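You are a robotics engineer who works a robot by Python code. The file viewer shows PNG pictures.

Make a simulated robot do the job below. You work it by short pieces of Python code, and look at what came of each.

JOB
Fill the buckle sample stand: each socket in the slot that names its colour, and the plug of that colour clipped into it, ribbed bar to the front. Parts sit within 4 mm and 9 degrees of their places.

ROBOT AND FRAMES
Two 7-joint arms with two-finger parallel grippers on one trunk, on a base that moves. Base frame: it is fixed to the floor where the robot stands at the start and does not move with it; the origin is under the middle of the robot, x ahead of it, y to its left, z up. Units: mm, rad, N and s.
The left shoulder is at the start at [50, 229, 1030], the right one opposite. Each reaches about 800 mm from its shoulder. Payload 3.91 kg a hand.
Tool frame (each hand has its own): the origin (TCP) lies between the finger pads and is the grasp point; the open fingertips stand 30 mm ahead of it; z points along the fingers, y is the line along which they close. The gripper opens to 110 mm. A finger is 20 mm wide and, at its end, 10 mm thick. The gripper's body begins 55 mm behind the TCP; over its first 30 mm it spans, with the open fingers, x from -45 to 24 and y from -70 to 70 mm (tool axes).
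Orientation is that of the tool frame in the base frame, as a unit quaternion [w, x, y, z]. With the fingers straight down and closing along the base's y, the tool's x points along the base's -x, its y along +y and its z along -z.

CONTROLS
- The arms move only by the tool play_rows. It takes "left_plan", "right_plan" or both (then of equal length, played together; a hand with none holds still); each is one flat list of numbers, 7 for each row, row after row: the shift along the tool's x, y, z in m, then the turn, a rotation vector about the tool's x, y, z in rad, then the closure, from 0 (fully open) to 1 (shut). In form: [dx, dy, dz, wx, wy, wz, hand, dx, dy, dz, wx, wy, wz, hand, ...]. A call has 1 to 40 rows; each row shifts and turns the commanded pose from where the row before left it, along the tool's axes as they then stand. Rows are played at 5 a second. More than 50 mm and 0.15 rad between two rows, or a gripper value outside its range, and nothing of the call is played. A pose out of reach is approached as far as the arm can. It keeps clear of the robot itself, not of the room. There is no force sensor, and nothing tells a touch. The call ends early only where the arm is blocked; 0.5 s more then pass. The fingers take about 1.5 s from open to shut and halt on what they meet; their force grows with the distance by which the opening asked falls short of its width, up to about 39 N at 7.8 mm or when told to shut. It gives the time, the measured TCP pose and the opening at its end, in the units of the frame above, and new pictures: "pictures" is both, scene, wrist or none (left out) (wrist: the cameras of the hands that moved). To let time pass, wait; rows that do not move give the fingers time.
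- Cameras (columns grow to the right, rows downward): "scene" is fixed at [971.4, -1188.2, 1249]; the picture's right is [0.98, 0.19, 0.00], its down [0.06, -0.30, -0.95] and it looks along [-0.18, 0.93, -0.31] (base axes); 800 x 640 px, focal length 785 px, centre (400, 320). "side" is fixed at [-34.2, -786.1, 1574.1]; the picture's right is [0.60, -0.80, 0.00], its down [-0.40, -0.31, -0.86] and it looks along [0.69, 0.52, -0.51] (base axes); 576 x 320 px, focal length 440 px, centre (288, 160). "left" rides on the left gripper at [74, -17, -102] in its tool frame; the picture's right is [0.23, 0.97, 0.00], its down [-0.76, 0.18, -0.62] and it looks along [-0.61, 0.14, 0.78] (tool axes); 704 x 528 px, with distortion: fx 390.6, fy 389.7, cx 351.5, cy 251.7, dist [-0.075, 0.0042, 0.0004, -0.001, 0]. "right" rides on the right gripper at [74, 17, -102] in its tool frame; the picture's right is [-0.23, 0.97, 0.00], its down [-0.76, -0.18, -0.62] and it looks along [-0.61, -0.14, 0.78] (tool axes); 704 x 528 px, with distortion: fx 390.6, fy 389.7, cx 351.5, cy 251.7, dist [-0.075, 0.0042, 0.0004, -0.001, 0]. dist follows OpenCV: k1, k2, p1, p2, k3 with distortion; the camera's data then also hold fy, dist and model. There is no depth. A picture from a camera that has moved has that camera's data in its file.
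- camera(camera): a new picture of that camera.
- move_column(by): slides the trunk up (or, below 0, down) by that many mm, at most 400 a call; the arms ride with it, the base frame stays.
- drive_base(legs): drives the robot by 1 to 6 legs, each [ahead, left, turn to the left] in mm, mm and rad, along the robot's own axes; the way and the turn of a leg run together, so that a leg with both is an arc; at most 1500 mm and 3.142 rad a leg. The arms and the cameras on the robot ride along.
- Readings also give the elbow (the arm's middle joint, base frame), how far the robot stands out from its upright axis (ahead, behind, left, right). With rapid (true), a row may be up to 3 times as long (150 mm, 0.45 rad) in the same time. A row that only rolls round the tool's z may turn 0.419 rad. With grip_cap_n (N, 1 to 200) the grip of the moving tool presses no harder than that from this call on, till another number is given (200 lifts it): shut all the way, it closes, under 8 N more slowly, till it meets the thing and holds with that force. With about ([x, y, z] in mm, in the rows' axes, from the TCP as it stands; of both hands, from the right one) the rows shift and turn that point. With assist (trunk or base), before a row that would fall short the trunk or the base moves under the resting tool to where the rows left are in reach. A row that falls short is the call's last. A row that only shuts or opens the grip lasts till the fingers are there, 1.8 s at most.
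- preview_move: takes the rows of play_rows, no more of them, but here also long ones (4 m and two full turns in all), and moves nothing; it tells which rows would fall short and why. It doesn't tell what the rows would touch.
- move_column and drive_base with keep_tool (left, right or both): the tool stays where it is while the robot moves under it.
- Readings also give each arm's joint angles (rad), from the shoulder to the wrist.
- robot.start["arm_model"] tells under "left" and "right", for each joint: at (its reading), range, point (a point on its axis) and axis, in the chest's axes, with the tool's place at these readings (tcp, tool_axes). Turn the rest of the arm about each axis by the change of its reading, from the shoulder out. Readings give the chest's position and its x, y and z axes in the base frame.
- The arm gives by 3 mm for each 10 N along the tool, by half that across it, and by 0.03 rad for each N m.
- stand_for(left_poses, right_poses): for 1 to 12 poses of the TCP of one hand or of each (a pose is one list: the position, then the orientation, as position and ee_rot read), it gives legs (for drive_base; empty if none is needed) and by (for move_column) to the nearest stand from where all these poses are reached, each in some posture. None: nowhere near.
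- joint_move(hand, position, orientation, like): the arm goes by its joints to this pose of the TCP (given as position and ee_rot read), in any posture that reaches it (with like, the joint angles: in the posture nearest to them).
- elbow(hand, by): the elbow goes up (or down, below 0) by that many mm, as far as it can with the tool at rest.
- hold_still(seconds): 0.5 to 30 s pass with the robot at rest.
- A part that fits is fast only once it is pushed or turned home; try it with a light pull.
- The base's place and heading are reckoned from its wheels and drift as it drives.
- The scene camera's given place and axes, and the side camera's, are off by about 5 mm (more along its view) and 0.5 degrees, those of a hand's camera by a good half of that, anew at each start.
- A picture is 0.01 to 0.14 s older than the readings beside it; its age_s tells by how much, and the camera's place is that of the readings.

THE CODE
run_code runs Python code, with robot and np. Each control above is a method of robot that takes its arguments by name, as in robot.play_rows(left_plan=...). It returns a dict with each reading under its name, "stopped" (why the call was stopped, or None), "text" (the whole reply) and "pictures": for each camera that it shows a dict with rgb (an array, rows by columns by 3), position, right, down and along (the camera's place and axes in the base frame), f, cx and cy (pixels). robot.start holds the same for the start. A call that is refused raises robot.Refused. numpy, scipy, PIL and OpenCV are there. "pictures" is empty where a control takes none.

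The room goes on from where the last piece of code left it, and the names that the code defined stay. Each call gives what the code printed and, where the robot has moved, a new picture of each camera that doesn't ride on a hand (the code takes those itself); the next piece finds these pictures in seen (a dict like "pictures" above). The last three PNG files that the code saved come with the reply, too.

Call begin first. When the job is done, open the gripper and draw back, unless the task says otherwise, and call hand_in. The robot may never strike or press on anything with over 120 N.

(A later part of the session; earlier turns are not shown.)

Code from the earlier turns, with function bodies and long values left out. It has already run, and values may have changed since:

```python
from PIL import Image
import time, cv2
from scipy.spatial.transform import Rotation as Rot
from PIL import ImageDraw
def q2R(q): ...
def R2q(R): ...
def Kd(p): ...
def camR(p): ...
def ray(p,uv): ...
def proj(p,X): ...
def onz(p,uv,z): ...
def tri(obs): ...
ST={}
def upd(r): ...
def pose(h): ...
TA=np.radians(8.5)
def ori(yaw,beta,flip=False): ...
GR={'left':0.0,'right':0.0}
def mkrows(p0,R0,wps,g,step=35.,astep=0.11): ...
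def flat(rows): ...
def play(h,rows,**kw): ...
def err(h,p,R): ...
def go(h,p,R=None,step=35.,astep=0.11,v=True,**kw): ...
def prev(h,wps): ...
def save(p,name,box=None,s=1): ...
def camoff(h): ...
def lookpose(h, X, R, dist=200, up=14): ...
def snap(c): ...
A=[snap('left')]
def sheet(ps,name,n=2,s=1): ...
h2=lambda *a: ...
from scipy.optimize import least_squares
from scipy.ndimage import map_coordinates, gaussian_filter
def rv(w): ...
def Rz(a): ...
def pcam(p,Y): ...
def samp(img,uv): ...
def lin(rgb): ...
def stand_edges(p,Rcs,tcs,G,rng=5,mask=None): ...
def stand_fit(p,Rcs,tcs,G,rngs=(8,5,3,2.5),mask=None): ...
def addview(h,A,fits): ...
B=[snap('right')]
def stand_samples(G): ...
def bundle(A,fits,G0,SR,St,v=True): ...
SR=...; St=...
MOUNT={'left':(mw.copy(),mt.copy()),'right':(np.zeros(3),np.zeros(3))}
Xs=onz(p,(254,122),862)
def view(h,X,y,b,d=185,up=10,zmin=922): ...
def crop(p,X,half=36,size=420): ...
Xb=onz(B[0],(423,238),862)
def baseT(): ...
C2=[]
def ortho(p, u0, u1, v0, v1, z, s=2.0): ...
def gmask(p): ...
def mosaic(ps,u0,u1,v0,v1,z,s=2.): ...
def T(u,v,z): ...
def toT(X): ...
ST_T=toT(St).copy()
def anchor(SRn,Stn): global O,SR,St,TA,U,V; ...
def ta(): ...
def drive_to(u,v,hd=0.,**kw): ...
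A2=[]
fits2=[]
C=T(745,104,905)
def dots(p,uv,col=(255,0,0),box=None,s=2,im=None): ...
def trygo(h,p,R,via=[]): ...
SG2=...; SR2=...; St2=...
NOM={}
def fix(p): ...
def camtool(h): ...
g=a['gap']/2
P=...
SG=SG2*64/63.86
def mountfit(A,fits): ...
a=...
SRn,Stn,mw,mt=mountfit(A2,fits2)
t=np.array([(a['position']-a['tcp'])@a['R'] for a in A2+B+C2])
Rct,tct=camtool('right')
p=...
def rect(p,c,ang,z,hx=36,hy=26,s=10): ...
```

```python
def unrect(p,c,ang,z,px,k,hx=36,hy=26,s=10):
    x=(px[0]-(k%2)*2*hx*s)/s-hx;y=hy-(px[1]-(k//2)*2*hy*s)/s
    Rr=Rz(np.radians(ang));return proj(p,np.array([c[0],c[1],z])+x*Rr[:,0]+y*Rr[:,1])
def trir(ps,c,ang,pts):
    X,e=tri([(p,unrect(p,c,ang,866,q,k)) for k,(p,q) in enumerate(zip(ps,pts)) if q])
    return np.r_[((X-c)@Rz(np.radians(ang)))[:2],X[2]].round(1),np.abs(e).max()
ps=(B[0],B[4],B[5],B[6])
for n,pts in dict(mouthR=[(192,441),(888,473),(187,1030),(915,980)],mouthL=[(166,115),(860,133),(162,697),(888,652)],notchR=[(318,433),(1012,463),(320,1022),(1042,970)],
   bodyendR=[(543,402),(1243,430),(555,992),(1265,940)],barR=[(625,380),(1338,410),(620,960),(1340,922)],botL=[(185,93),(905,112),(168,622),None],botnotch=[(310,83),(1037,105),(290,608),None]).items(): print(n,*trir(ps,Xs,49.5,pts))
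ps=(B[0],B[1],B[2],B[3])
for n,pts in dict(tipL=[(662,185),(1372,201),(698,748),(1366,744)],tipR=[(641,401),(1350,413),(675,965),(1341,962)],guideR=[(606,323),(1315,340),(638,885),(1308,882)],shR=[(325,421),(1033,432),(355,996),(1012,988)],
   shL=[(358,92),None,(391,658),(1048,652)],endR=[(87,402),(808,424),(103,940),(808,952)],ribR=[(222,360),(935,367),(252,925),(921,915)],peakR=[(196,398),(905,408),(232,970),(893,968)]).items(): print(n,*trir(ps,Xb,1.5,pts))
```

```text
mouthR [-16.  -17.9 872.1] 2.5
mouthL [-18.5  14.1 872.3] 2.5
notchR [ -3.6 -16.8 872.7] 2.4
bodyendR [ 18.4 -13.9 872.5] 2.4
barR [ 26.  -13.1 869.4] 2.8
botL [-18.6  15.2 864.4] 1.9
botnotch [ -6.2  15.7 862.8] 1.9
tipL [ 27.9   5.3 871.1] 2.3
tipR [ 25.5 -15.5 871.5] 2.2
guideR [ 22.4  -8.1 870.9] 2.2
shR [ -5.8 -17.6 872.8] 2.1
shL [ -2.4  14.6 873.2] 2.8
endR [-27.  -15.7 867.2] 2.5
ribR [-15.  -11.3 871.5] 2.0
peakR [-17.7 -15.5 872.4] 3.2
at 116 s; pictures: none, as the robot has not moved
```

```python
def box(x0,x1,y0,y1,z0,z1): return np.array([[x,y,z] for x in(x0,x1) for y in(y0,y1) for z in(z0,z1)],float)
def secs(*ss):
    """convex piece through sections (x,y0,y1,z0,z1)"""
    return np.array([[x,y,z] for x,y0,y1,z0,z1 in ss for y in(y0,y1) for z in(z0,z1)],float)
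def bev(x,w,t,b): return [[x,sy*w,sz*(t-b)] for sy in(-1,1) for sz in(-1,1)]+[[x,sy*(w-b),sz*t] for sy in(-1,1) for sz in(-1,1)]
MY=np.array([1,-1,1.])
SKP=dict(w0=16.5,w1=16.5,t=5.6,b=0.9,x1=12.6,x2=15.2,w2=12.8,x3=21,w3=11.9,x4=27,w4=12.8,x5=30,w5=16.2,x6=35,L=43.8,wl=15.5,tl=3.2,wi=13.3,xb=40.6,zb0=-1.5,zb1=2.)
def sock(g):
    g=type('G',(),g);t,b=g.t,g.b
    st=[(0,g.w0),(g.x1,g.w1),(g.x2,g.w2),(g.x3,g.w3),(g.x4,g.w4),(g.x5,g.w5),(g.x6,g.w5)]
    P=[np.array(bev(*a,t,b)+bev(*c,t,b)) for a,c in zip(st[:-1],st[1:])]
    ch=secs((g.x6,g.wi,g.w5-.3,-t+.5,t-.5),(g.L,g.wi,g.wl,-g.tl,g.tl))
    return P+[ch,ch*MY,box(g.xb,g.L-.4,-g.wi,g.wi,g.zb0,g.zb1)]
# plug: x=0 at the shoulder, prongs toward +x, z=+ is the ribbed side
PLP=dict(w=16.5,t=5.5,xs=-3,xm=-12.5,wm=16.6,xe=-23,we=16.0,te0=-3.,te1=2.,wi=13.4,xe2=-20.3,r0=-13.2,r1=-9.2,rz0=-1.,rz1=3.5,gl=27,gw=3.3,gt=3.5,
         a0=10.6,a1=13.0,at=3.,hx=12.5,hy=15.6,hi=10.3,bx=18,by=15.4,bi=9.6,tx=30.5,ty=10.5,tt=3.)
def plug(g):
    g=type('G',(),g)
    P=[box(g.xs,0,-g.w,g.w,-g.t,g.t),box(g.xe,g.xe2,-g.wi,g.wi,g.te0,g.te1),box(g.r0,g.r1,-g.wi,g.wi,g.rz0,g.rz1),box(0,g.gl,-g.gw,g.gw,-g.gt,g.gt)]
    S=[secs((0,g.wi,g.w,-g.t,g.t),(g.xm,g.wi,g.wm,-g.t,g.t),(g.xe,g.wi,g.we,g.te0,g.te1)),
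       secs((0,g.a0,g.a1,-g.at,g.at),(g.hx,g.a0,g.a1,-g.at,g.at)),
       secs((g.hx,g.hi,g.hy,-g.at,g.at),(g.bx,g.bi,g.by,-g.at,g.at),((g.bx+g.tx)/2,g.bi,g.ty*.38+g.by*.62,-g.at,g.at),(g.tx,g.ty-.25,g.ty+.25,-g.tt,g.tt))]
    return P+S+[s*MY for s in S]
def inside(H,q):
    e=np.roll(H,-1,0)-H;c=e[None,:,0]*(q[:,None,1]-H[None,:,1])-e[None,:,1]*(q[:,None,0]-H[None,:,0])
    return (c>=0).all(1)|(c<=0).all(1)
def hulls(p,pieces,Rc,tc):
    out=[]
    for Vv in pieces:
        uv=pcam(p,Vv@Rc.T+tc);ix=cv2.convexHull(uv.astype(np.float32),returnPoints=False)[:,0];out.append((ix,uv[ix]))
    return out
def sil(p,pieces,Rc,tc,occ=[],sp=2.5,gap=3.):
    """silhouette samples: vertex ids i,j, weight t, image point, outward normal"""
    Hs=hulls(p,pieces,Rc,tc);offs=np.cumsum([0]+[len(v) for v in pieces]);I=[];J=[];Tt=[];Q=[];Nn=[]
    for k,(ix,H) in enumerate(Hs):
        c=H.mean(0)
        for a in range(len(ix)):
            b=(a+1)%len(ix);e=H[b]-H[a];l=np.linalg.norm(e)
            if l<2.5: continue
            n=np.array([e[1],-e[0]])/l
            if n@(H[a]-c)<0:n=-n
            m=max(1,int((l-1.5)/sp))
            for t in (1+(np.arange(m)+.5)/m*(l-2))/l: I.append(offs[k]+ix[a]);J.append(offs[k]+ix[b]);Tt.append(t);Q.append(H[a]+t*e);Nn.append(n)
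    I,J,Tt,Q,Nn=map(np.array,(I,J,Tt,Q,Nn));ok=np.ones(len(I),bool)
    for _,H in Hs:
        for d in (.4,1.5,gap): ok&=~inside(H,Q+d*Nn)
    for H in occ:
        for d in (-2,0,2,gap+1): ok&=~inside(H,Q+d*Nn)
    ok&=(Q[:,0]>5)&(Q[:,0]<698)&(Q[:,1]>5)&(Q[:,1]<522)
    return I[ok],J[ok],Tt[ok],Q[ok],Nn[ok]
def grip_pieces(gap):
    g=gap/2;P=[]
    for s in(-1,1):
        P+=[box(-10.3,10.3,s*g,s*(g+10),-55,30.3),secs((-10.3,s*g,s*(g+18),-55,8),(10.3,s*g,s*(g+18),-55,8))]
    return P
def occl(p):
    Rct,tct=camtool(p['hand'])
    H=[h for _,h in hulls(p,grip_pieces(p['gap']),Rct.T,-Rct.T@tct)]
    H.append(np.array([(0,362),(703,252),(703,528),(0,528)],float) if p['hand']=='right' else np.array([(0,252),(703,362),(703,528),(0,528)],float))
    return H
def smooth(p):
    if 'sm5' not in p: p['sm5']=gaussian_filter(p['rgb'].astype(float),(0.5,0.5,0))
    return p['sm5']
def trayness(c):
    c=c+4;r=np.log(c[...,2]/c[...,0]);g=np.log(c[...,1]/c[...,0])
    return np.exp(-.5*(((r-.29)/.10)**2+((g-.62*r)/.05)**2))*np.clip((c.mean(-1)-55)/25,0,1)
def edges(p,Q,Nn,rng,tray=True):
    I=smooth(p);s=np.arange(-rng-2.5,rng+2.51,.25);q=Q[:,None]+s[None,:,None]*Nn[:,None]
    c=np.stack([samp(I[...,k],q) for k in range(3)],-1)
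    d=c[:,4:]-c[:,:-4];sc=s[2:-2]
    lum=d.mean(-1,keepdims=True);g=np.sqrt((lum[...,0]*.6)**2+((d-lum)**2).sum(-1)*1.5)
    score=g*(np.abs(sc)<=rng)
    if tray:
        tr=trayness(c);ii=np.arange(len(sc))+2
        to=tr[:,np.clip(ii+8,0,len(s)-1)];ti=tr[:,np.clip(ii-6,0,len(s)-1)]
        score=score*(.03+to)*(1.15-ti)
    k=score.argmax(1);ar=np.arange(len(k))
    near=np.abs(sc[None]-sc[k][:,None])<=1.0
    k=(g*near).argmax(1);gm=g[ar,k]
    w=np.clip(g-.6*gm[:,None],0,None)*(np.abs(sc[None]-sc[k][:,None])<=1.3)
    off=(w*sc).sum(1)/(w.sum(1)+1e-9)
    ok=(gm>6)&(np.abs(off)<rng)
    if tray: ok&=to[ar,k]>.15
    return Q+off[:,None]*Nn,ok
def w2c(p,R,t): Rc=camR(p);return Rc.T@R,Rc.T@(t-p['position'])
def fitmodel(ps,fn,par,R,t,free,its=(6,4,3,2,2),sig=1.0):
    par=dict(par);par0=dict(par);dv=np.zeros((len(ps),3))
    for rng in its:
        obs=[]
        for p,d in zip(ps,dv):
            I,J,Tt,Q,Nn=sil(p,fn(par),*w2c(p,R,t+d),occl(p));f,ok=edges(p,Q,Nn,rng);obs.append((I[ok],J[ok],Tt[ok,None],f[ok],Nn[ok]))
        def un(x): return R@rv(x[:3]),t+x[3:6],x[6:6+dv.size].reshape(-1,3),{**par,**dict(zip(free,x[6+dv.size:]))}
        def res(x):
            R_,t_,dv_,g=un(x);Vv=np.concatenate(fn(g));out=[]
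            for p,d,(I,J,Tt,f,Nn) in zip(ps,dv_,obs):
                Rc,tc=w2c(p,R_,t_+d);r=((pcam(p,(Vv[I]*(1-Tt)+Vv[J]*Tt)@Rc.T+tc)-f)*Nn).sum(1)/max(.4,rng/5)
                out.append(np.sign(r)*np.sqrt(np.log1p(r*r)))
            return np.concatenate(out+[dv_.ravel()/.4,R_[2,:2]/.01,[(g[k]-par0[k])/sig for k in free]])
        s=least_squares(res,np.r_[np.zeros(6),dv.ravel(),[par[k] for k in free]],x_scale=np.r_[[.02]*3,np.ones(3+dv.size+len(free))],max_nfev=15)
        R,t,dv,par=un(s.x)
    print('n',[len(o[0]) for o in obs],'med',np.median(np.abs(s.fun)).round(2),'dv',dv.round(1).tolist())
    return R,t,dv,par
def overlay(p,pieces,Rc,tc,half=36,size=470,occ=None,extra=None):
    c=np.concatenate(pieces);c=(c.min(0)+c.max(0))/2@Rc.T+tc;uv=pcam(p,c);r=half*p['f']/c[2];k=size/2/r
    M=np.array([[k,0,size/2-uv[0]*k],[0,k,size/2-uv[1]*k]])
    im=cv2.warpAffine(p['rgb'],M,(size,size),flags=cv2.INTER_CUBIC)
    I,J,Tt,Q,Nn=sil(p,pieces,Rc,tc,occl(p) if occ is None else occ,sp=2,gap=1.6)
    for q in Q*k+M[:,2]: cv2.circle(im,tuple(np.round(q*4).astype(int)),5,(255,0,255),-1,cv2.LINE_AA,2)
    if extra is not None:
        for q in extra*k+M[:,2]: cv2.circle(im,tuple(np.round(q*4).astype(int)),5,(0,255,0),-1,cv2.LINE_AA,2)
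    return im
psS=[B[0],B[4],B[5],B[6]]
Rs=Rz(np.radians(49.5+4.5));ts=np.r_[(Xs+Rz(np.radians(49.5))@[-17.3,-1.9,0])[:2],866.7]
Rs,ts,dvs,SK=fitmodel(psS,sock,SKP,Rs,ts,list(SKP));print(ts,{k:round(v,1) for k,v in SK.items()})
psP=[B[0],B[1],B[2],B[3]]
Rp=Rz(np.radians(1.5-6));tp=np.r_[(Xb+Rz(np.radians(1.5))@[-4,-1.5,0])[:2],867.3]
Rp,tp,dvp,PL=fitmodel(psP,plug,PLP,Rp,tp,list(PLP));print(tp,Rp[2],{k:round(v,1) for k,v in PL.items()})
sheet([overlay(p,sock(SK),*w2c(p,Rs,ts+d),size=360) for p,d in zip(psS,dvs)]+[overlay(p,plug(PL),*w2c(p,Rp,tp+d),size=360) for p,d in zip(psP,dvp)],'a',4)
```

```text
n [113, 168, 141, 174] med 0.32 dv [[-0.8, 1.4, -0.7], [0.8, -0.1, -0.0], [-0.1, -0.9, 0.6], [0.0, -0.5, 0.2]]
[ 738.37 -408.33  867.08] {'w0': np.float64(16.3), 'w1': np.float64(16.4), 't': np.float64(5.4), 'b': np.float64(0.2), 'x1': np.float64(12.4), 'x2': np.float64(14.9), 'w2': np.float64(12.4), 'x3': np.float64(20.8), 'w3': np.float64(11.3), 'x4': np.float64(27.4), 'w4': np.float64(12.5), 'x5': np.float64(30.0), 'w5': np.float64(15.8), 'x6': np.float64(34.7), 'L': np.float64(44.0), 'wl': np.float64(15.8), 'tl': np.float64(2.4), 'wi': np.float64(13.8), 'xb': np.float64(40.0), 'zb0': np.float64(-0.7), 'zb1': np.float64(1.4)}
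n [173, 210, 188, 292] med 0.55 dv [[-0.3, 1.3, 0.5], [0.2, -0.4, -1.0], [0.0, 0.3, 0.5], [0.0, -1.1, -0.1]]
[ 830.4  -289.71  867.87] [-0.01 -0.01  1.  ] {'w': np.float64(15.9), 't': np.float64(4.5), 'xs': np.float64(-2.2), 'xm': np.float64(-13.0), 'wm': np.float64(16.0), 'xe': np.float64(-21.3), 'we': np.float64(16.2), 'te0': np.float64(-2.4), 'te1': np.float64(-0.0), 'wi': np.float64(13.5), 'xe2': np.float64(-17.4), 'r0': np.float64(-12.3), 'r1': np.float64(-8.5), 'rz0': np.float64(-0.3), 'rz1': np.float64(2.5), 'gl': np.float64(27.4), 'gw': np.float64(3.5), 'gt': np.float64(3.0), 'a0': np.float64(11.0), 'a1': np.float64(12.6), 'at': np.float64(3.6), 'hx': np.float64(13.9), 'hy': np.float64(15.1), 'hi': np.float64(11.4), 'bx': np.float64(19.0), 'by': np.float64(15.5), 'bi': np.float64(10.2), 'tx': np.float64(30.6), 'ty': np.float64(10.8), 'tt': np.float64(2.8)}
at 116 s; pictures: a.png
```

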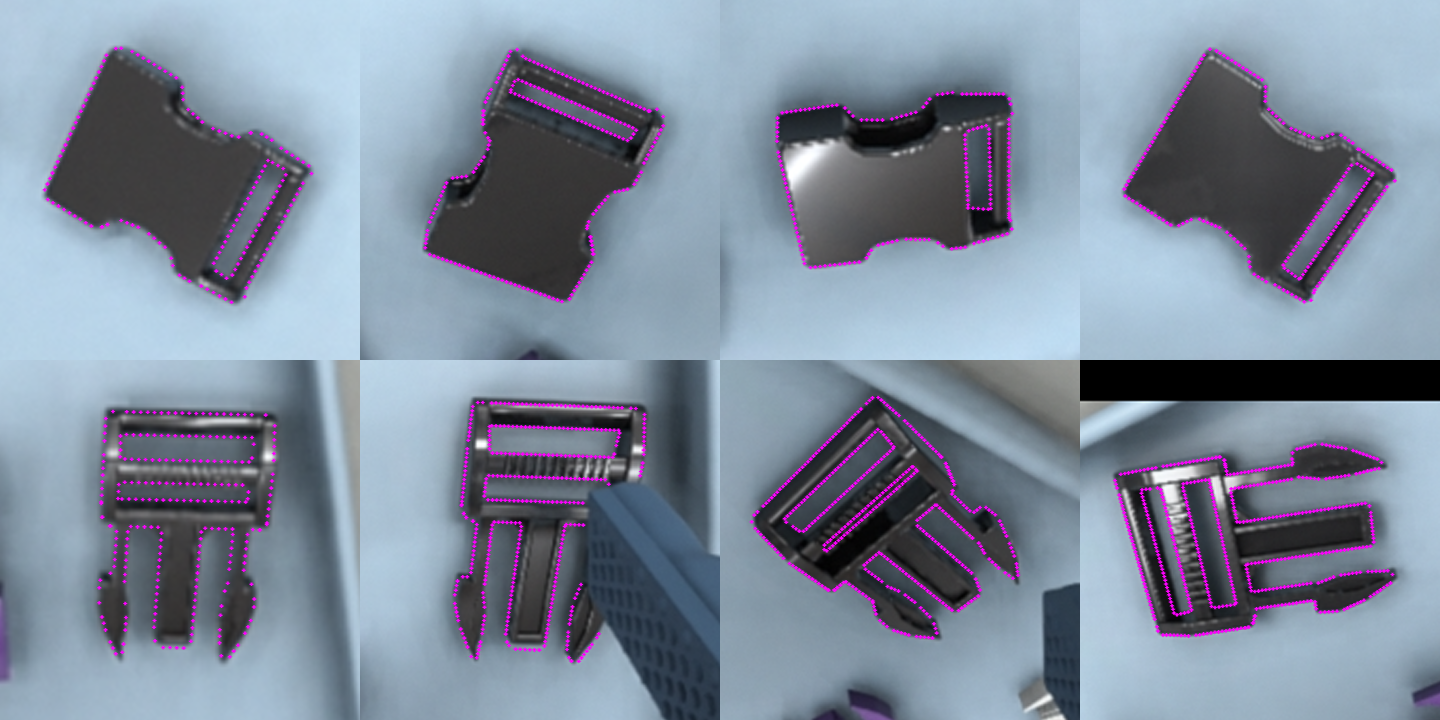

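```python
AM=robot.start['arm_model']
def fk(h,q):
    m=AM[h];R=np.eye(3);t=np.zeros(3);pts=[];axs=[]
    for i in range(7):
        a=np.array(m['axis'][i]);a=a/np.linalg.norm(a);p=np.array(m['point'][i]);pts.append(R@p+t);axs.append(R@a)
        Ri=rv(a*(q[i]-m['at'][i]));t=t+R@(p-Ri@p);R=R@Ri
    return R@np.array(m['tcp'])+t,R@np.array(m['tool_axes']).T,np.array(pts),np.array(axs)
def ik(h,p,R,q0,marg=.1,wreg=None):
    rg=np.array(AM[h]['range']);lo,hi=rg[:,0]+marg,rg[:,1]-marg;q0=np.array(q0,float)
    def res(q):
        pp,RR,_,_=fk(h,q);return np.r_[pp-p,200*Rot.from_matrix(RR@R.T).as_rotvec(),(q-q0)*(np.array([1,1,3,.1,.1,.1,.1]) if wreg is None else wreg)]
    s=least_squares(res,np.clip(q0,lo+1e-3,hi-1e-3),bounds=(lo,hi),max_nfev=60)
    return s.x,np.linalg.norm(s.fun[:6])
cp,ca=np.array(ST['chest position']),np.array(ST['chest axes'])
pp,RR,_,_=fk('right',ST['right_joint angles']);print(cp+pp@ca-pose('right')[0])
AL=20.
def hold(s0,h0=1.5,al=AL,t=5.4):
    """part pose in the tool frame: low fingertip corner at part x=s0, h0 above the part's underside"""
    Rt=ori(0,al);pt=np.array([s0,0,-t+h0])-Rt@[10,0,30]
    return Rt.T,-Rt.T@pt
SLOT=dict(black=(0,2),beige=(0,1),green=(0,0),orange=(0,-1),blue=(0,-2),white=(1,2),red=(1,1),grey=(1,0),yellow=(1,-1),purple=(1,-2))
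RPS=np.array([[0,0,-1],[0,1,0],[1,0,0.]]).T@np.eye(3)
RPS=np.array([[0,0,-1],[0,-1,0],[-1,0,0.]]).T   # part axes in the stand frame: x down, z to the front
print(np.linalg.det(RPS))
def slotS(c): r,i=SLOT[c];return np.array([r*SG[1],i*SG[0],r*SG[2]+1.0])
def tool_for(Rp,tp,H): Rt=Rp@H[0].T;return tp-Rt@H[1],Rt
H=hold(-3)
pt,Rt=tool_for(SR@RPS,SR@(slotS('grey')+[0,0,20])+St,H);print(toT(pt),Rt.T)
for bu in (60,120,180):
  for dv in (-100,100,230,330):
    for cz in (1030,1130):
        c=T(bu,toT(pt)[1]+dv,cz);Rb=Rz(TA)
        q,e=ik('right',Rb.T@(pt-c),Rb.T@Rt,[1.7,.9,-1.9,2,-2.4,1,1.5],0.)
        print(bu,dv,cz,q,round(e,1))
```

```text
[ 0.76 -0.23  0.11]
1.0
[753.32 106.61 945.04] [[ 0.33  0.08  0.94]
 [ 0.22 -0.98  0.  ]
 [ 0.92  0.21 -0.34]]
60 -100 1030 [ 1.69 -0.17 -1.88  0.93 -2.55  0.95  1.56] 0.0
60 -100 1130 [ 1.47 -0.2  -1.89  0.82 -2.79  0.9   1.67] 0.0
60 100 1030 [ 1.74  0.44 -1.89  1.47 -2.69  0.88  1.57] 0.0
60 100 1130 [ 1.8   0.25 -2.37  1.39 -2.86  0.78  2.15] 0.3
60 230 1030 [ 1.75  0.76 -1.89  1.54 -2.69  0.67  1.44] 0.0
60 230 1130 [ 0.95  0.66 -0.96  1.45 -2.86  0.71  0.87] 7.5
60 330 1030 [ 1.75  0.94 -1.9   1.47 -2.57  0.46  1.23] 0.0
60 330 1130 [ 1.26  0.91 -1.47  1.39 -2.86  0.43  1.24] 0.2
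120 -100 1030 [ 1.74 -0.07 -1.87  1.27 -2.6   1.16  1.69] 0.0
120 -100 1130 [ 1.5  -0.1  -1.89  1.19 -2.84  1.14  1.77] 0.0
120 100 1030 [ 1.77  0.54 -1.89  1.75 -2.74  1.05  1.65] 0.0
120 100 1130 [ 1.98  0.18 -2.57  1.67 -2.86  0.92  2.41] 1.8
120 230 1030 [ 1.77  0.9  -1.89  1.82 -2.76  0.81  1.5 ] 0.0
120 230 1130 [ 0.62  0.63 -0.57  1.73 -2.86  0.86  0.62] 13.4
120 330 1030 [ 1.78  1.11 -1.9   1.75 -2.67  0.57  1.3 ] 0.0
120 330 1130 [ 0.89  1.03 -1.03  1.68 -2.86  0.57  1.05] 0.4
180 -100 1030 [ 1.78 -0.03 -1.86  1.52 -2.6   1.34  1.79] 0.0
180 -100 1130 [ 1.51 -0.05 -1.89  1.45 -2.86  1.34  1.84] 0.0
180 100 1030 [ 1.79  0.61 -1.88  1.99 -2.77  1.21  1.71] 0.0
180 100 1130 [ 2.03  0.2  -2.57  1.91 -2.86  1.1   2.46] 3.7
180 230 1030 [ 1.79  1.03 -1.89  2.07 -2.8   0.94  1.53] 0.0
180 230 1130 [ 0.29  0.34 -0.13  1.98 -2.86  0.99  0.18] 16.8
180 330 1030 [ 1.79  1.28 -1.89  2.   -2.72  0.66  1.32] 0.0
180 330 1130 [ 0.45  1.05 -0.58  1.92 -2.86  0.68  0.9 ] 0.5
at 116 s; pictures: none, as the robot has not moved
```

```python
CUR={}
def cur(h): return CUR[h] if h in CUR else pose(h)
def look(h='right',wait=.5):
    if wait: upd(robot.hold_still(seconds=wait))
    p=fix(snap(h));CUR[h]=(p['pt'].copy(),p['Rt'].copy());return p
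def mv(wps,h='right',step=35.,astep=.11,check=True,tol=5,**kw):
    p0,R0=cur(h)
    if check:
        t=robot.preview_move(**{h+'_plan':flat(mkrows(p0,R0,wps,GR[h],1e4,.8))})['text']
        if 'every row' not in t: raise RuntimeError(t)
    r=play(h,mkrows(p0,R0,wps,GR[h],step,astep),**kw)
    CUR[h]=(np.array(wps[-1][0],float),wps[-1][1]);e,w=err(h,*CUR[h])
    if r['stopped'] or np.linalg.norm(e)>tol or np.linalg.norm(w)>2:
        CUR.pop(h);raise RuntimeError(f"off by {e} {w} {r['stopped']} {ST[h+'_joint angles']}")
    return r
def grip(gap,h='right',**kw):
    GR[h]=float(np.clip(1-gap/110,0,1));r=play(h,[[0]*6+[GR[h]]]*2,**kw);return ST[h+'_finger_gap']
def drive(u,v,hd=0.):
    CUR.clear();return drive_to(u,v,hd)
def trunk(z):
    d=z-ST['chest position'][2]
    if abs(d)>8: CUR.clear();upd(robot.move_column(by=float(d)))
def yaw_of(R): return np.degrees(np.arctan2(-R[0,1],R[1,1]))
def relyaw(y):
    return (y-baseT()[2]-50)%360-310      # in (-310, 50]
def beta_of(R):
    y=np.radians(yaw_of(R));return np.degrees(np.arctan2(R[:2,2]@[np.cos(y),np.sin(y)],-R[2,2]))
def path(p1,y1,b1,h='right'):
    """waypoints that roll the right way round"""
    p0,R0=cur(h);hd=baseT()[2];y0=relyaw(yaw_of(R0));b0=beta_of(R0);y1=relyaw(y1);n=max(1,int(np.ceil(max(abs(y1-y0),abs(b1-b0))/40)))
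    # lean is blended as a direction, so that it does not swing round with the roll
    z0=R0[:,2];z1=ori(hd+y1,b1)[:,2];W=[]
    for i in range(1,n+1):
        s=i/n;zz=z0*(1-s)+z1*s;zz/=np.linalg.norm(zz);R=ori(hd+y0+(y1-y0)*s,b0+(b1-b0)*s)
        ax=np.cross(R[:,2],zz);nn=np.linalg.norm(ax)
        if nn>1e-6: R=rv(ax/nn*np.arctan2(nn,R[:,2]@zz))@R
        W.append((p0+(np.array(p1)-p0)*s,R))
    return W
def carry(z=1090,yaw=-180,beta=-35):
    b,Rb,hd=baseT();p0,R0=cur('right')
    if p0[2]<990: mv([(np.r_[p0[:2],995],R0)])
    mv(path(b+Rb@[470,-200,z],hd+yaw,beta))
FLOOR=861.7
MODEL={'s':sock(SK),'p':plug(PL)};HT={'s':5.4,'p':6.1};MID={'s':22.,'p':4.5}
def coarse(p,kind,R,t,dr=14,da=16):
    pcs=MODEL[kind];Vv=np.concatenate(pcs);I,J,Tt,Q,Nn=sil(p,pcs,*w2c(p,R,t),[],sp=3)
    P=Vv[I]*(1-Tt[:,None])+Vv[J]*Tt[:,None];tr=trayness(smooth(p))
    m=np.ones(tr.shape,np.uint8)
    for H in occl(p): cv2.fillConvexPoly(m,H.astype(np.int32),0)
    tr=np.where(m>0,gaussian_filter(tr,.8),np.nan);best=(-9,);c=t+R[:,0]*MID[kind]
    d=np.array([[x,y,0] for x in np.arange(-dr,dr+.1,1.) for y in np.arange(-dr,dr+.1,1.)]);Rc=camR(p)
    for a in np.arange(-da,da+.1,2):
        R_=Rz(np.radians(a))@R;t_=c-R_[:,0]*MID[kind]
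        uv=pcam(p,((P@R_.T+t_)[None]+d[:,None]-p['position'])@Rc)
        g=lambda q:tr[np.clip(np.round(q[...,1]).astype(int),0,527),np.clip(np.round(q[...,0]).astype(int),0,703)]
        sc=np.nansum(g(uv+2*Nn)-g(uv-2*Nn),1)/len(P);k=sc.argmax()
        if sc[k]>best[0]: best=(sc[k],R_,t_+d[k])
    return best
def fitpose(views,kind,R,t,sig,its=(4,3,2,1.5),tray=True,v=True):
    """views: list of (picture, Rfc, tfc) frame->camera. sig: prior sigmas (rot xyz deg in part axes, pos xyz mm in part axes)"""
    pcs=MODEL[kind];Vv=np.concatenate(pcs);R0,t0=R.copy(),t.copy();x=np.zeros(6);sg=np.r_[np.radians(sig[:3]),sig[3:]]
    for rng in its:
        obs=[];tot=0
        for p,Rf,tf in views:
            I,J,Tt,Q,Nn=sil(p,pcs,Rf@R,Rf@t+tf,occl(p),sp=2);f,ok=edges(p,Q,Nn,rng,tray);tot+=len(ok)
            obs.append(((Vv[I]*(1-Tt[:,None])+Vv[J]*Tt[:,None])[ok],f[ok],Nn[ok]))
        def rr(x):
            R_=R0@rv(x[:3]);t_=t0+R0@x[3:]
            return np.concatenate([((pcam(p,(P@R_.T+t_)@Rf.T+tf)-f)*Nn).sum(1) for (p,Rf,tf),(P,f,Nn) in zip(views,obs)])
        def res(x):
            r=rr(x)/max(.45,rng/5);return np.r_[np.sign(r)*np.sqrt(np.log1p(r*r))*.7,x/sg]
        x=least_squares(res,x,x_scale=[.02]*3+[1]*3).x;R=R0@rv(x[:3]);t=t0+R0@x[3:]
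    r=rr(x)
    if v: print(f'fit n={len(r)}/{tot} med={np.median(np.abs(r)):.2f} drot',np.degrees(x[:3]),'dpos',x[3:])
    return R,t
def wview(p): Rc=camR(p);return (p,Rc.T,-Rc.T@p['position'])
def tview(p): Rct,tct=camtool(p['hand']);return (p,Rct.T,-Rct.T@tct)
def onfloor(p,kind,R,t,dr=14,da=16):
    sc,R,t=coarse(p,kind,R,t,dr,da);print('coarse',round(sc,2),end=' ')
    return fitpose([wview(p)],kind,R,t,[.2,.2,10,5,5,.3])
def ang(R): return np.degrees(np.arctan2(R[1,0],R[0,0]))
PARTS={('s','green'):(660,-410,115),('s','black'):(683,-500,45),('s','purple'):(654,-568,27),('s','yellow'):(732,-634,42),('s','blue'):(765,-744,40),('s','orange'):(864,-672,-143),('s','white'):(927,-655,78),('s','red'):(990,-594,155),('s','grey'):(1005,-683,152),('s','beige'):(962,-424,-42),
('p','black'):(783,-408,-5),('p','purple'):(825,-480,158),('p','grey'):(787,-535,-80),('p','white'):(871,-422,-128),('p','red'):(895,-517,152),('p','beige'):(853,-592,110),('p','yellow'):(913,-586,-97),('p','green'):(865,-737,-168),('p','blue'):(957,-750,-153),('p','orange'):(658,-748,-15)}
def guess(key):
    u,v,a=PARTS[key];R=Rz(TA+np.radians(a));return R,T(u,v,FLOOR+HT[key[0]])-R[:,0]*MID[key[0]]
def note(key,R,t):
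    c=toT(t+R[:,0]*MID[key[0]]);PARTS[key]=(round(c[0],1),round(c[1],1),round((ang(R)-ta()+180)%360-180,1));print(key,PARTS[key],'z',round(t[2],2))
carry()
drive(170,-430);drive(170,-430,35)
print(ST['stands out'])
key=('s','yellow');R,t=guess(key)
mv(path(lookpose('right',t+R[:,0]*22,ori(ang(R),-5),190,12),ang(R),-5))
p=look();R,t=onfloor(p,'s',R,t);note(key,R,t)
sheet([overlay(p,MODEL['s'],*w2c(p,R,t)),p['rgb']],'a')
```

```text
base [ 181.63 -436.65] 0.2 None
base [ 170.65 -431.1 ] 35.3 None
[492.0, 295.0, 584.0, 529.0]
Traceback (most recent call last):
  File "code27", line 93, in <module>
    mv(path(lookpose('right',t+R[:,0]*22,ori(ang(R),-5),190,12),ang(R),-5))
    ~~^^^^^^^^^^^^^^^^^^^^^^^^^^^^^^^^^^^^^^^^^^^^^^^^^^^^^^^^^^^^^^^^^^^^^
  File "code27", line 11, in mv
    if 'every row' not in t: raise RuntimeError(t)
                             ^^^^^^^^^^^^^^^^^^^^^
RuntimeError: right hand would fall short: row 5 (row 5: joint 7 at its end (1 is at the shoulder); short by 3.0 mm and 0.017 rad; another posture of the arm reaches the last pose; with assist the robot looks for a place from which the rows are in reach)
at 125 s; pictures: scene, side
```

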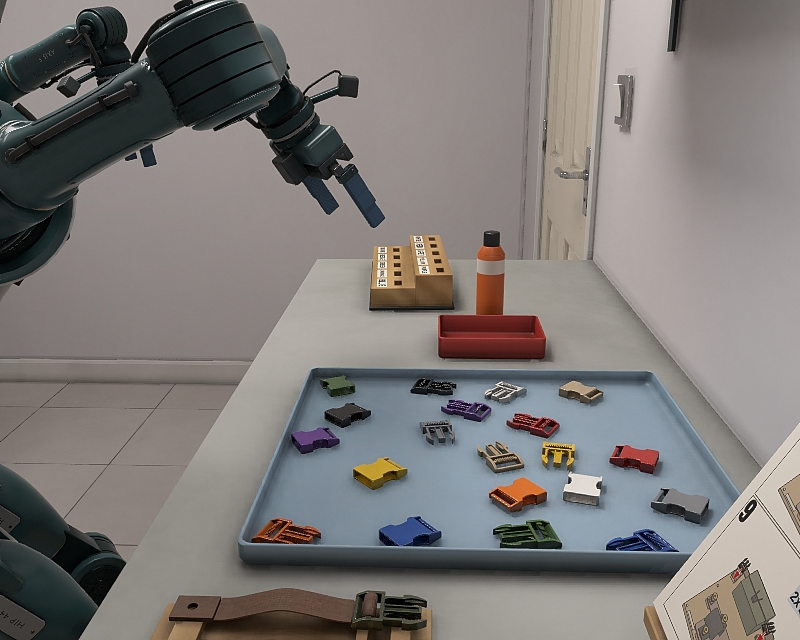

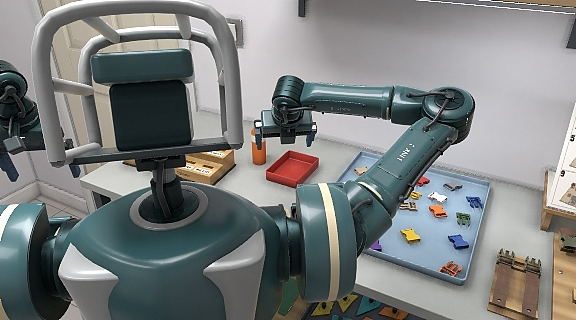

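```python
def ikf(p,R,q0,q3=-1.72,n=25):
    q=np.array(q0,float);q[2]=q3
    for _ in range(n):
        pp,RR,pts,axs=fk('right',q);e=np.r_[p-pp,200*Rot.from_matrix(R@RR.T).as_rotvec()]
        if np.linalg.norm(e)<.5: break
        Jm=np.r_[np.cross(axs,pp-pts).T,200*axs.T];Jm[:,2]=0
        dq=Jm.T@np.linalg.solve(Jm@Jm.T+25*np.eye(6),e);q+=dq*min(1,.6/np.abs(dq).max())
    q[6]=(q[6]+np.pi)%(2*np.pi)-np.pi
    return q,np.linalg.norm(e)
def margin(q): return min(q[3]-.55,2.45-q[3],2.0-q[5],q[5]-.3,2.86-abs(q[4]),3.0-abs(q[6]),(q[1]+.25),1.55-q[1],q[0]-.9,2.8-q[0])
def stance(poses,cz=1130,umax=238,hds=(0,15,30,45),show=3):
    out=[];v0=toT(poses[0][0])[1]
    for hd in hds:
        Rb=Rz(TA+np.radians(hd))
        for u in (150,195,umax):
            for v in v0+np.arange(-100,401,70):
                if v<-720: continue
                c=T(u,v,cz);m=9;qq=None
                for p,R in poses:
                    pl,Rl=Rb.T@(p-c),Rb.T@R;w=pl-190*Rl[:,2]-[50,-229,0]
                    if not 230<np.linalg.norm(w)<605 or w[0]<80: m=-9;break
                    if qq is None: qq=[1.8,.8,-1.7,1.6,-1.45,1.55,((-2.4-np.radians(yaw_of(Rl)))+np.pi)%(2*np.pi)-np.pi];s7=None
                    qq,e=ikf(pl,Rl,qq)
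                    if e>1 or (s7 is not None and abs(qq[6]-s7)>2.5): m=-9;break
                    s7=qq[6];m=min(m,margin(qq))
                if m>-1: out.append((min(m,.4)-hd*.0012+m*.05,round(m,2),u,round(v),hd,qq.round(2).tolist()))
    out.sort(reverse=True)
    for o in out[:show]: print(o[1:])
    return out[0][2:5] if out else None
def path(p1,y1,b1,h='right'):
    p0,R0=cur(h);y0=yaw_of(R0);b0=beta_of(R0);dy=(y1-y0+180)%360-180;q7=ST['right_joint angles'][6];msg=''
    for d in sorted([dy,dy-360*np.sign(dy)],key=lambda d:max(abs(q7-np.radians(d)),2.9)+abs(d)*1e-4):
        n=max(1,int(np.ceil(max(abs(d),abs(b1-b0))/40)));z0=R0[:,2];z1=ori(y1,b1)[:,2];W=[]
        for i in range(1,n+1):
            s=i/n;zz=z0*(1-s)+z1*s;zz/=np.linalg.norm(zz);R=ori(y0+d*s,b0+(b1-b0)*s)
            ax=np.cross(R[:,2],zz);nn=np.linalg.norm(ax)
            if nn>1e-6: R=rv(ax/nn*np.arctan2(nn,R[:,2]@zz))@R
            W.append((p0+(np.array(p1)-p0)*s,R))
        t=robot.preview_move(right_plan=flat(mkrows(p0,R0,W,GR[h],1e4,.8)))['text']
        if 'every row' in t: return W
        msg+=t+'\n'
    raise RuntimeError(msg)
S0X={'s':-3.,'p':-21.}
def grasp_pose(kind,R,t,s0=None,al=AL,h0=1.5):
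    Rf=Rz(np.radians(ang(R)));tf=np.r_[t[:2],FLOOR+5.4]
    return tool_for(Rf,tf,hold(S0X[kind] if s0 is None else s0,h0,al))
def lookat(kind,R,t,b=0,d=185): 
    Rl=ori(ang(R),b);pl=lookpose('right',t+R[:,0]*MID[kind],Rl,d,12);pl[2]=max(pl[2],925);return pl,Rl
R,t=guess(key);t0=time.time()
st=stance([grasp_pose('s',R,t),lookat('s',R,t)]);print(time.time()-t0)
```

```text
(np.float64(0.51), 238, -681, 15, [1.66, 0.45, -1.72, 1.58, -1.49, 1.46, -2.49])
(np.float64(0.38), 238, -611, 15, [1.66, 0.67, -1.72, 1.75, -1.52, 1.47, -2.55])
(np.float64(0.42), 195, -681, 30, [1.66, 0.83, -1.72, 1.7, -1.52, 1.48, -2.49])
0.19536685943603516
at 125 s; pictures: none, as the robot has not moved
```

```python
drive(220,-660,15)
R,t=guess(key);pl,Rl=lookat('s',R,t)
mv(path(pl+[0,0,60],ang(R),0));mv([(pl,Rl)])
p1=look();R,t=onfloor(p1,'s',R,t);note(key,R,t)
sheet([overlay(p1,MODEL['s'],*w2c(p1,R,t)),p1['rgb']],'a');print(ST['right_joint angles'])
```

```text
base [ 219.21 -659.13] 14.6 None
coarse 0.29 fit n=120/219 med=0.21 drot [0.04 0.19 0.34] dpos [ 0.12  0.94 -0.05]
('s', 'yellow') (np.float64(734.7), np.float64(-637.7), np.float64(42.3)) z 867.05
[1.752, 0.49, -1.861, 1.566, -1.405, 1.368, -2.585]
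at 138 s; pictures: scene, side, a.png
```

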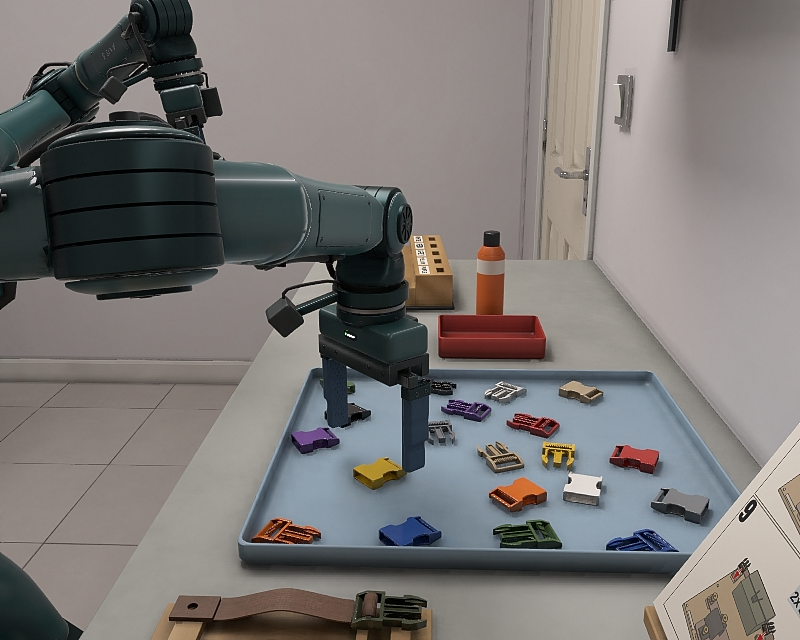

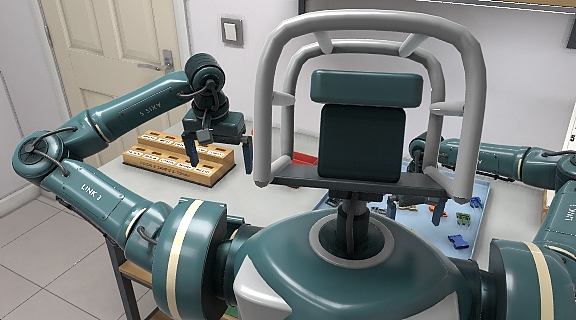

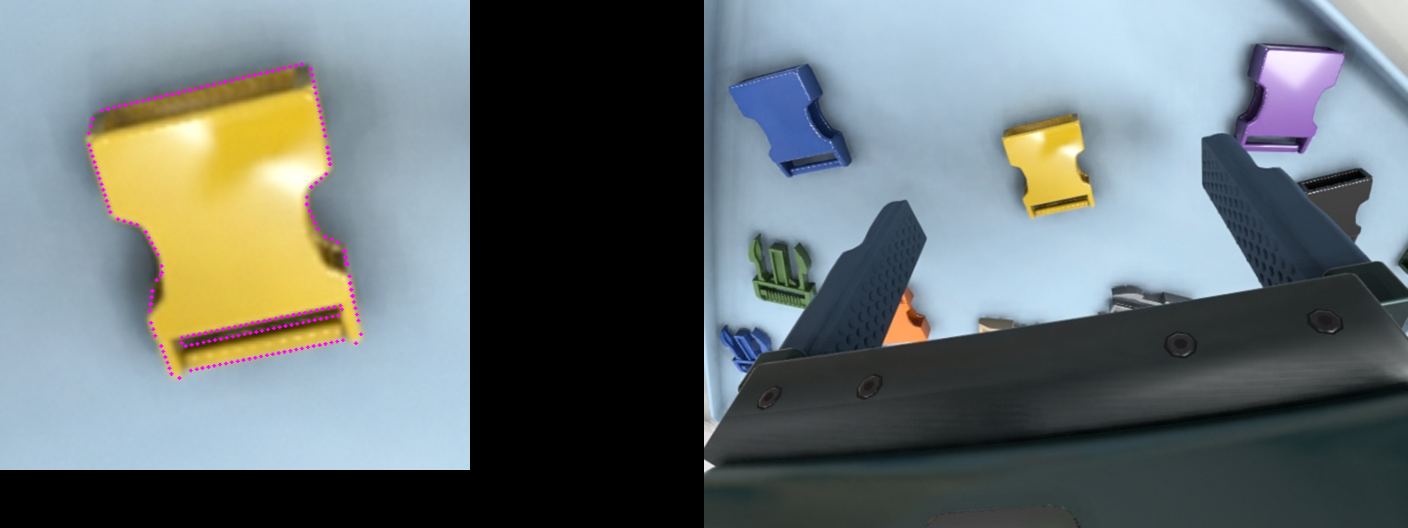

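```python
grip(44)
pg,Rg=grasp_pose('s',R,t)
mv([(pg+[0,0,22],Rg)],step=20)
p2=look();R2,t2=onfloor(p2,'s',R,t,5,4);print(t2-t)
R3,t3=fitpose([wview(p1),wview(p2)],'s',R2,t2,[.2,.2,10,5,5,3]);print(t3-t,t3[2])
def fingerdots(p):
    Rct,tct=camtool(p['hand']);g=p['gap']/2
    P=np.array([[sx*10,sy*g,z] for sx in(-1,1) for sy in(-1,1) for z in np.arange(0,31,3)]+[[x,sy*g,30] for x in np.arange(-10,11,2.5) for sy in (-1,1)])
    return pcam(p,(P-tct)@Rct)
save(overlay(p2,MODEL['s'],*w2c(p2,R2,t2),half=50,size=900,extra=fingerdots(p2)),'a');print(p2['gap'],p2['pt']-pg)
```

```text
coarse 0.32 fit n=119/169 med=0.12 drot [ 0.05 -0.13  0.26] dpos [-1.98 -1.4   0.54]
[-0.15  1.58  0.55]
fit n=179/392 med=0.17 drot [-0.01  0.05 -0.35] dpos [-1.77  0.32  1.42]
[-1.5   0.4   1.97] 869.021812183062
44.4 [-0.88  1.42 23.77]
at 141 s; pictures: scene, side, a.png
```

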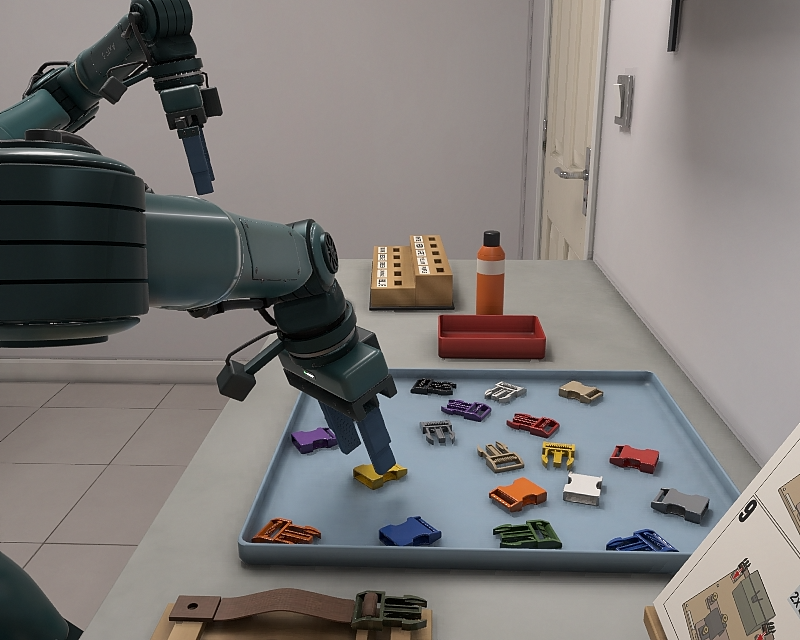

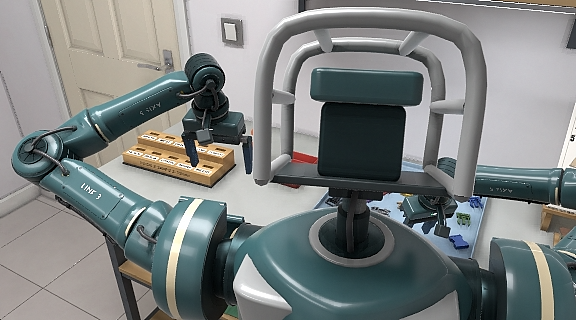

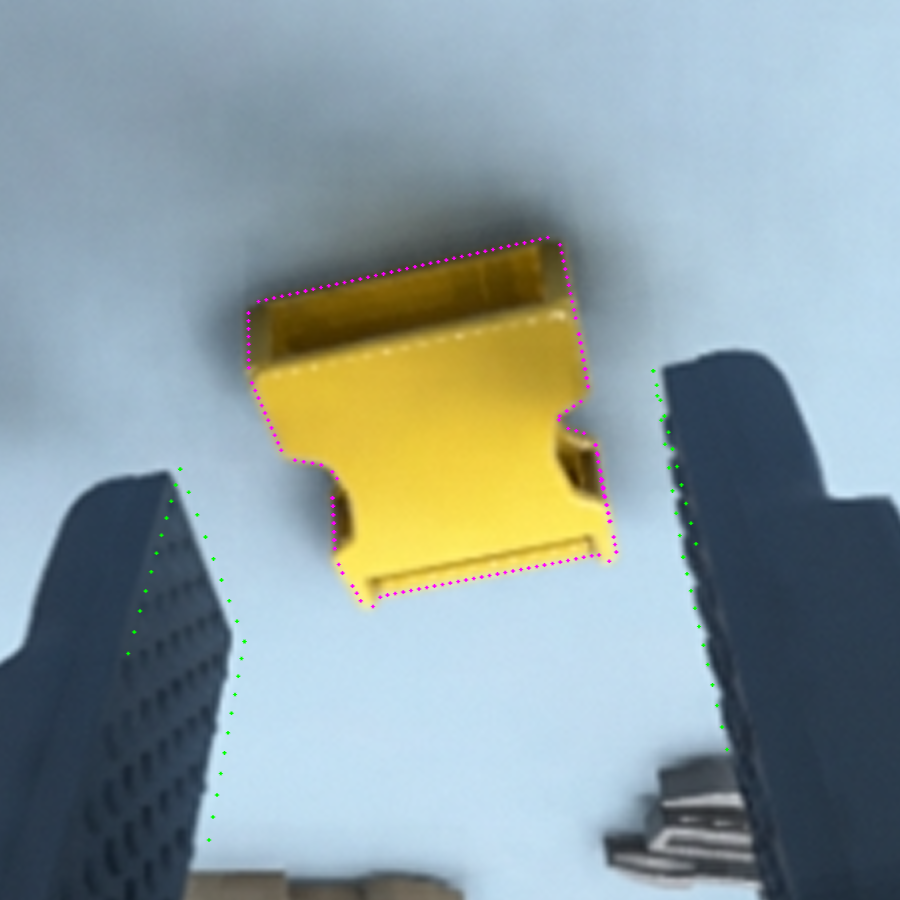

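```python
R4,t4=fitpose([wview(p2)],'s',R2,t2,[.2,.2,10,5,5,3]);print(t4-t2,t4[2])
def grasp_pose(kind,R,t,s0=None,al=AL,h0=1.5):
    Rf=Rz(np.radians(ang(R)));tf=np.r_[t[:2],t[2]-HT[kind]+5.4]
    return tool_for(Rf,tf,hold(S0X[kind] if s0 is None else s0,h0,al))
R,t=R4,t4
pg,Rg=grasp_pose('s',R,t)
mv([(pg,Rg)],step=8)
p3=look();print(p3['pt']-pg)
Hh=(Rg.T@R,Rg.T@(t-pg))
H3=fitpose([tview(p3)],'s',*Hh,[.5,.5,3,2,2,2])
print('gap',grip(0))
p4=look()
mv([(pg+[0,0,45],Rg)],step=12)
p5=look();H5=fitpose([tview(p5)],'s',*H3,[2,3,2,2,2,2]);print(p5['gap'],H5[1],Hh[1])
def hov(p,kind,H,**k): _,Rf,tf=tview(p);return overlay(p,MODEL[kind],Rf@H[0],Rf@H[1]+tf,**k)
sheet([hov(p3,'s',H3),hov(p4,'s',H5),hov(p5,'s',H5)],'a',3)
```

```text
fit n=118/171 med=0.12 drot [ 0.01  0.06 -0.02] dpos [-0.52  0.08  0.5 ]
[-0.38 -0.36  0.5 ] 868.1015909025405
[ 1.31 -2.05 -0.67]
fit n=116/176 med=0.10 drot [ 0.05 -0.12  0.08] dpos [0.13 0.79 0.16]
gap 32.0
fit n=82/99 med=0.06 drot [-0.47 -0.25 -0.31] dpos [ 0.86 -0.77 -0.39]
32.0 [ 4.99  0.02 27.91] [ 5.85  0.   27.36]
at 145 s; pictures: scene, side, a.png
```

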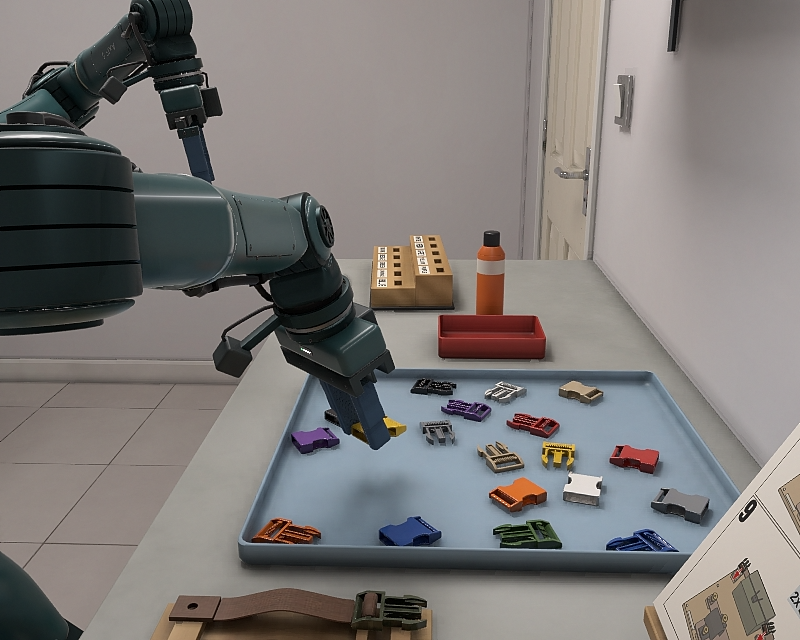

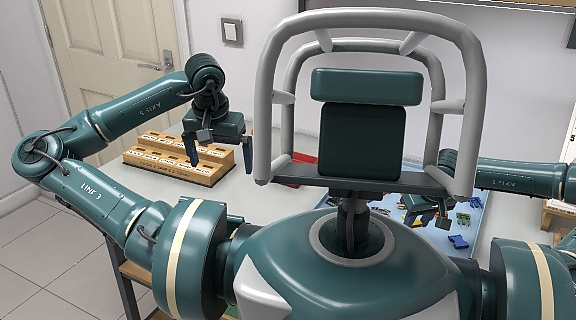

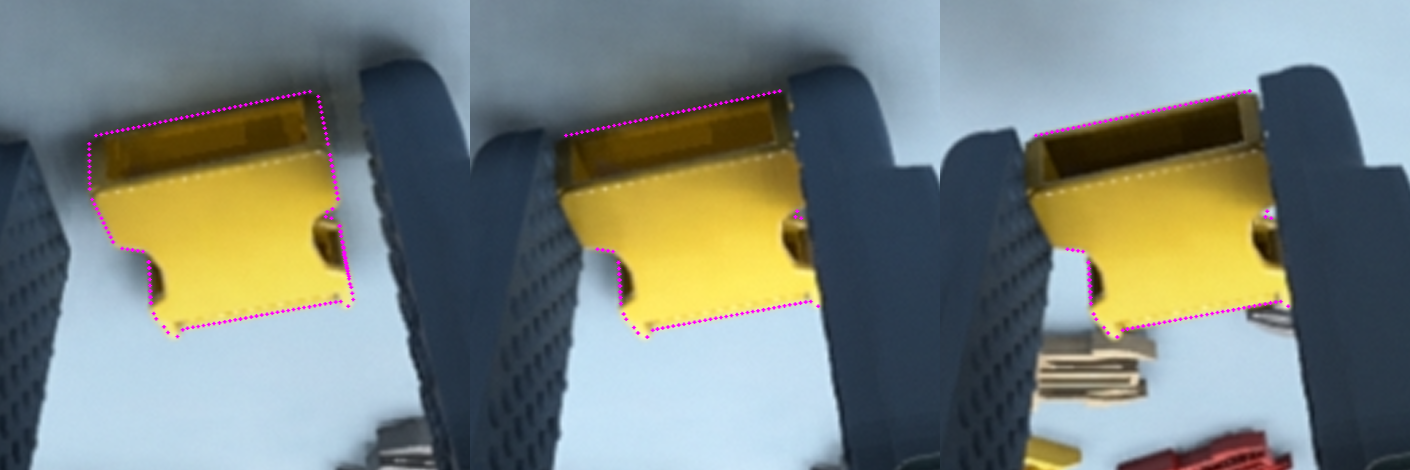

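```python
Hy=(H3[0],H3[1]*[1,0,1]);HH=fitpose([tview(p5)],'s',*Hy,[1,.7,1.5,.4,2,.4]);KIND='s'
PLACED={}   # (kind,colour)-> pose in the stand frame
def maskof(p,Rcs,tcs):
    m=np.ones((528,704),np.uint8);Hs=occl(p)
    if KIND:
        _,Rf,tf=tview(p);Hs+=[h for _,h in hulls(p,MODEL[KIND],Rf@HH[0],Rf@HH[1]+tf)]
    for (k,c),(R,t) in PLACED.items():
        if ((Rcs@t+tcs)[2])>40: Hs+=[h for _,h in hulls(p,[np.concatenate(MODEL[k])],Rcs@R,Rcs@t+tcs)]
    for H in Hs: cv2.fillConvexPoly(m,np.clip(H,-2000,2000).astype(np.int32),0)
    return cv2.erode(m,np.ones((7,7),np.uint8))>0
def see_stand(p,wide=False):
    """fit the stand; returns the stand's pose in the tool frame"""
    Rcs,tcs=w2c(p,SR,St)
    if wide:
        P,N,Kd_=stand_samples(SG);I=smooth(p);lab=I[...,2]-.75*I[...,0];m=maskof(p,Rcs,tcs);best=(-1e9,)
        P1,N1=P[Kd_==1],N[Kd_==1]
        g=lambda q:np.where(m[np.clip(q[...,1].astype(int),0,527),np.clip(q[...,0].astype(int),0,703)]&(q[...,0]>0)&(q[...,0]<703)&(q[...,1]>0),lab[np.clip(np.round(q[...,1]).astype(int),0,527),np.clip(np.round(q[...,0]).astype(int),0,703)],np.nan)
        d=np.array([[x,y,0] for x in np.arange(-24,24.1,1.5) for y in np.arange(-24,24.1,1.5)])
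        for a in np.arange(-2,2.1,1):
            Ra=Rz(np.radians(a))
            sc=np.nansum(g(pcam(p,(((P1-1.2*N1)@Ra.T)[None]+d[:,None])@Rcs.T+tcs))-g(pcam(p,(((P1+1.8*N1)@Ra.T)[None]+d[:,None])@Rcs.T+tcs)),1);k=sc.argmax()
            if sc[k]>best[0]: best=(sc[k],Rcs@Ra,Rcs@d[k]+tcs)
        _,Rcs,tcs=best
    Rcs,tcs,e,m=stand_fit(p,Rcs,tcs,SG,(6,4,3,2.5),maskof(p,Rcs,tcs));p['cs']=(Rcs,tcs);p['se']=e
    Rc=camR(p);Rw,tw=Rc@Rcs,Rc@tcs+p['position']
    print(f'stand n={len(e[0])} med={m:.2f} tilt',np.degrees(Rw[:2,2]),'shift',(tw-St)@SR)
    if len(e[0])<60 or m>.4: raise RuntimeError('poor stand fit')
    if wide: anchor(Rw,tw)
    Rct,tct=camtool(p['hand']);p['ts']=(Rct@Rcs,Rct@tcs+tct)
    return p['ts']
def held_in_stand(p,H=None):
    H=H or HH;Rts,tts=p['ts'];return Rts.T@H[0],Rts.T@(H[1]-tts)
def goto_part(p,Rp,tp,**kw):
    """move so that the held part takes the pose (Rp,tp) of the stand frame, as seen in picture p"""
    Rts,tts=p['ts'];pt,Rt=tool_for(Rts@Rp,Rts@tp+tts,HH)
    return mv([(p['pt']+p['Rt']@pt,p['Rt']@Rt)],**kw)
def to_stand(col,zup):
    carry()
    sv=toT(SR@slotS(col)+St)
    drive(110+(sv[0]-780)*.6,sv[1]+160,0);trunk(1020)
    pt,Rt=tool_for(SR@RPS,SR@(slotS(col)+[0,0,zup])+St,HH)
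    mv(path(pt+[0,0,30],yaw_of(Rt),beta_of(Rt)));mv([(pt,Rt)])
    p=look();see_stand(p,True);return p
col='yellow'
p=to_stand(col,44+30)
def stand_ov(p,box=(150,60,550,340),s=3):
    P,N,_=stand_samples(SG);Rcs,tcs=p['cs'];im=dots(p,pcam(p,P[p['se'][0]]@Rcs.T+tcs),box=box,s=s)
    if KIND:
        _,Rf,tf=tview(p);im=dots(p,sil(p,MODEL[KIND],Rf@HH[0],Rf@HH[1]+tf,occl(p),gap=1.6)[3],(255,0,255),box,s,im)
    return np.array(im)
save(stand_ov(p),'a');Rh,th=held_in_stand(p);print(th-slotS(col),np.degrees(Rot.from_matrix(Rh@RPS.T).as_rotvec()),ST['right_joint angles'])
```

```text
fit n=81/97 med=0.07 drot [-0.29  0.03 -0.12] dpos [0.29 0.05 0.18]
base [106.99 218.61] 0.9 None
stand n=1 med=0.00 tilt [6.9  0.76] shift [23.79 18.08  0.5 ]
Traceback (most recent call last):
  File "code32", line 46, in <module>
    p=to_stand(col,44+30)
  File "code32", line 44, in to_stand
    p=look();see_stand(p,True);return p
             ~~~~~~~~~^^^^^^^^
  File "code32", line 28, in see_stand
    if len(e[0])<60 or m>.4: raise RuntimeError('poor stand fit')
                             ^^^^^^^^^^^^^^^^^^^^^^^^^^^^^^^^^^^^
RuntimeError: poor stand fit
at 168 s; pictures: scene, side
```

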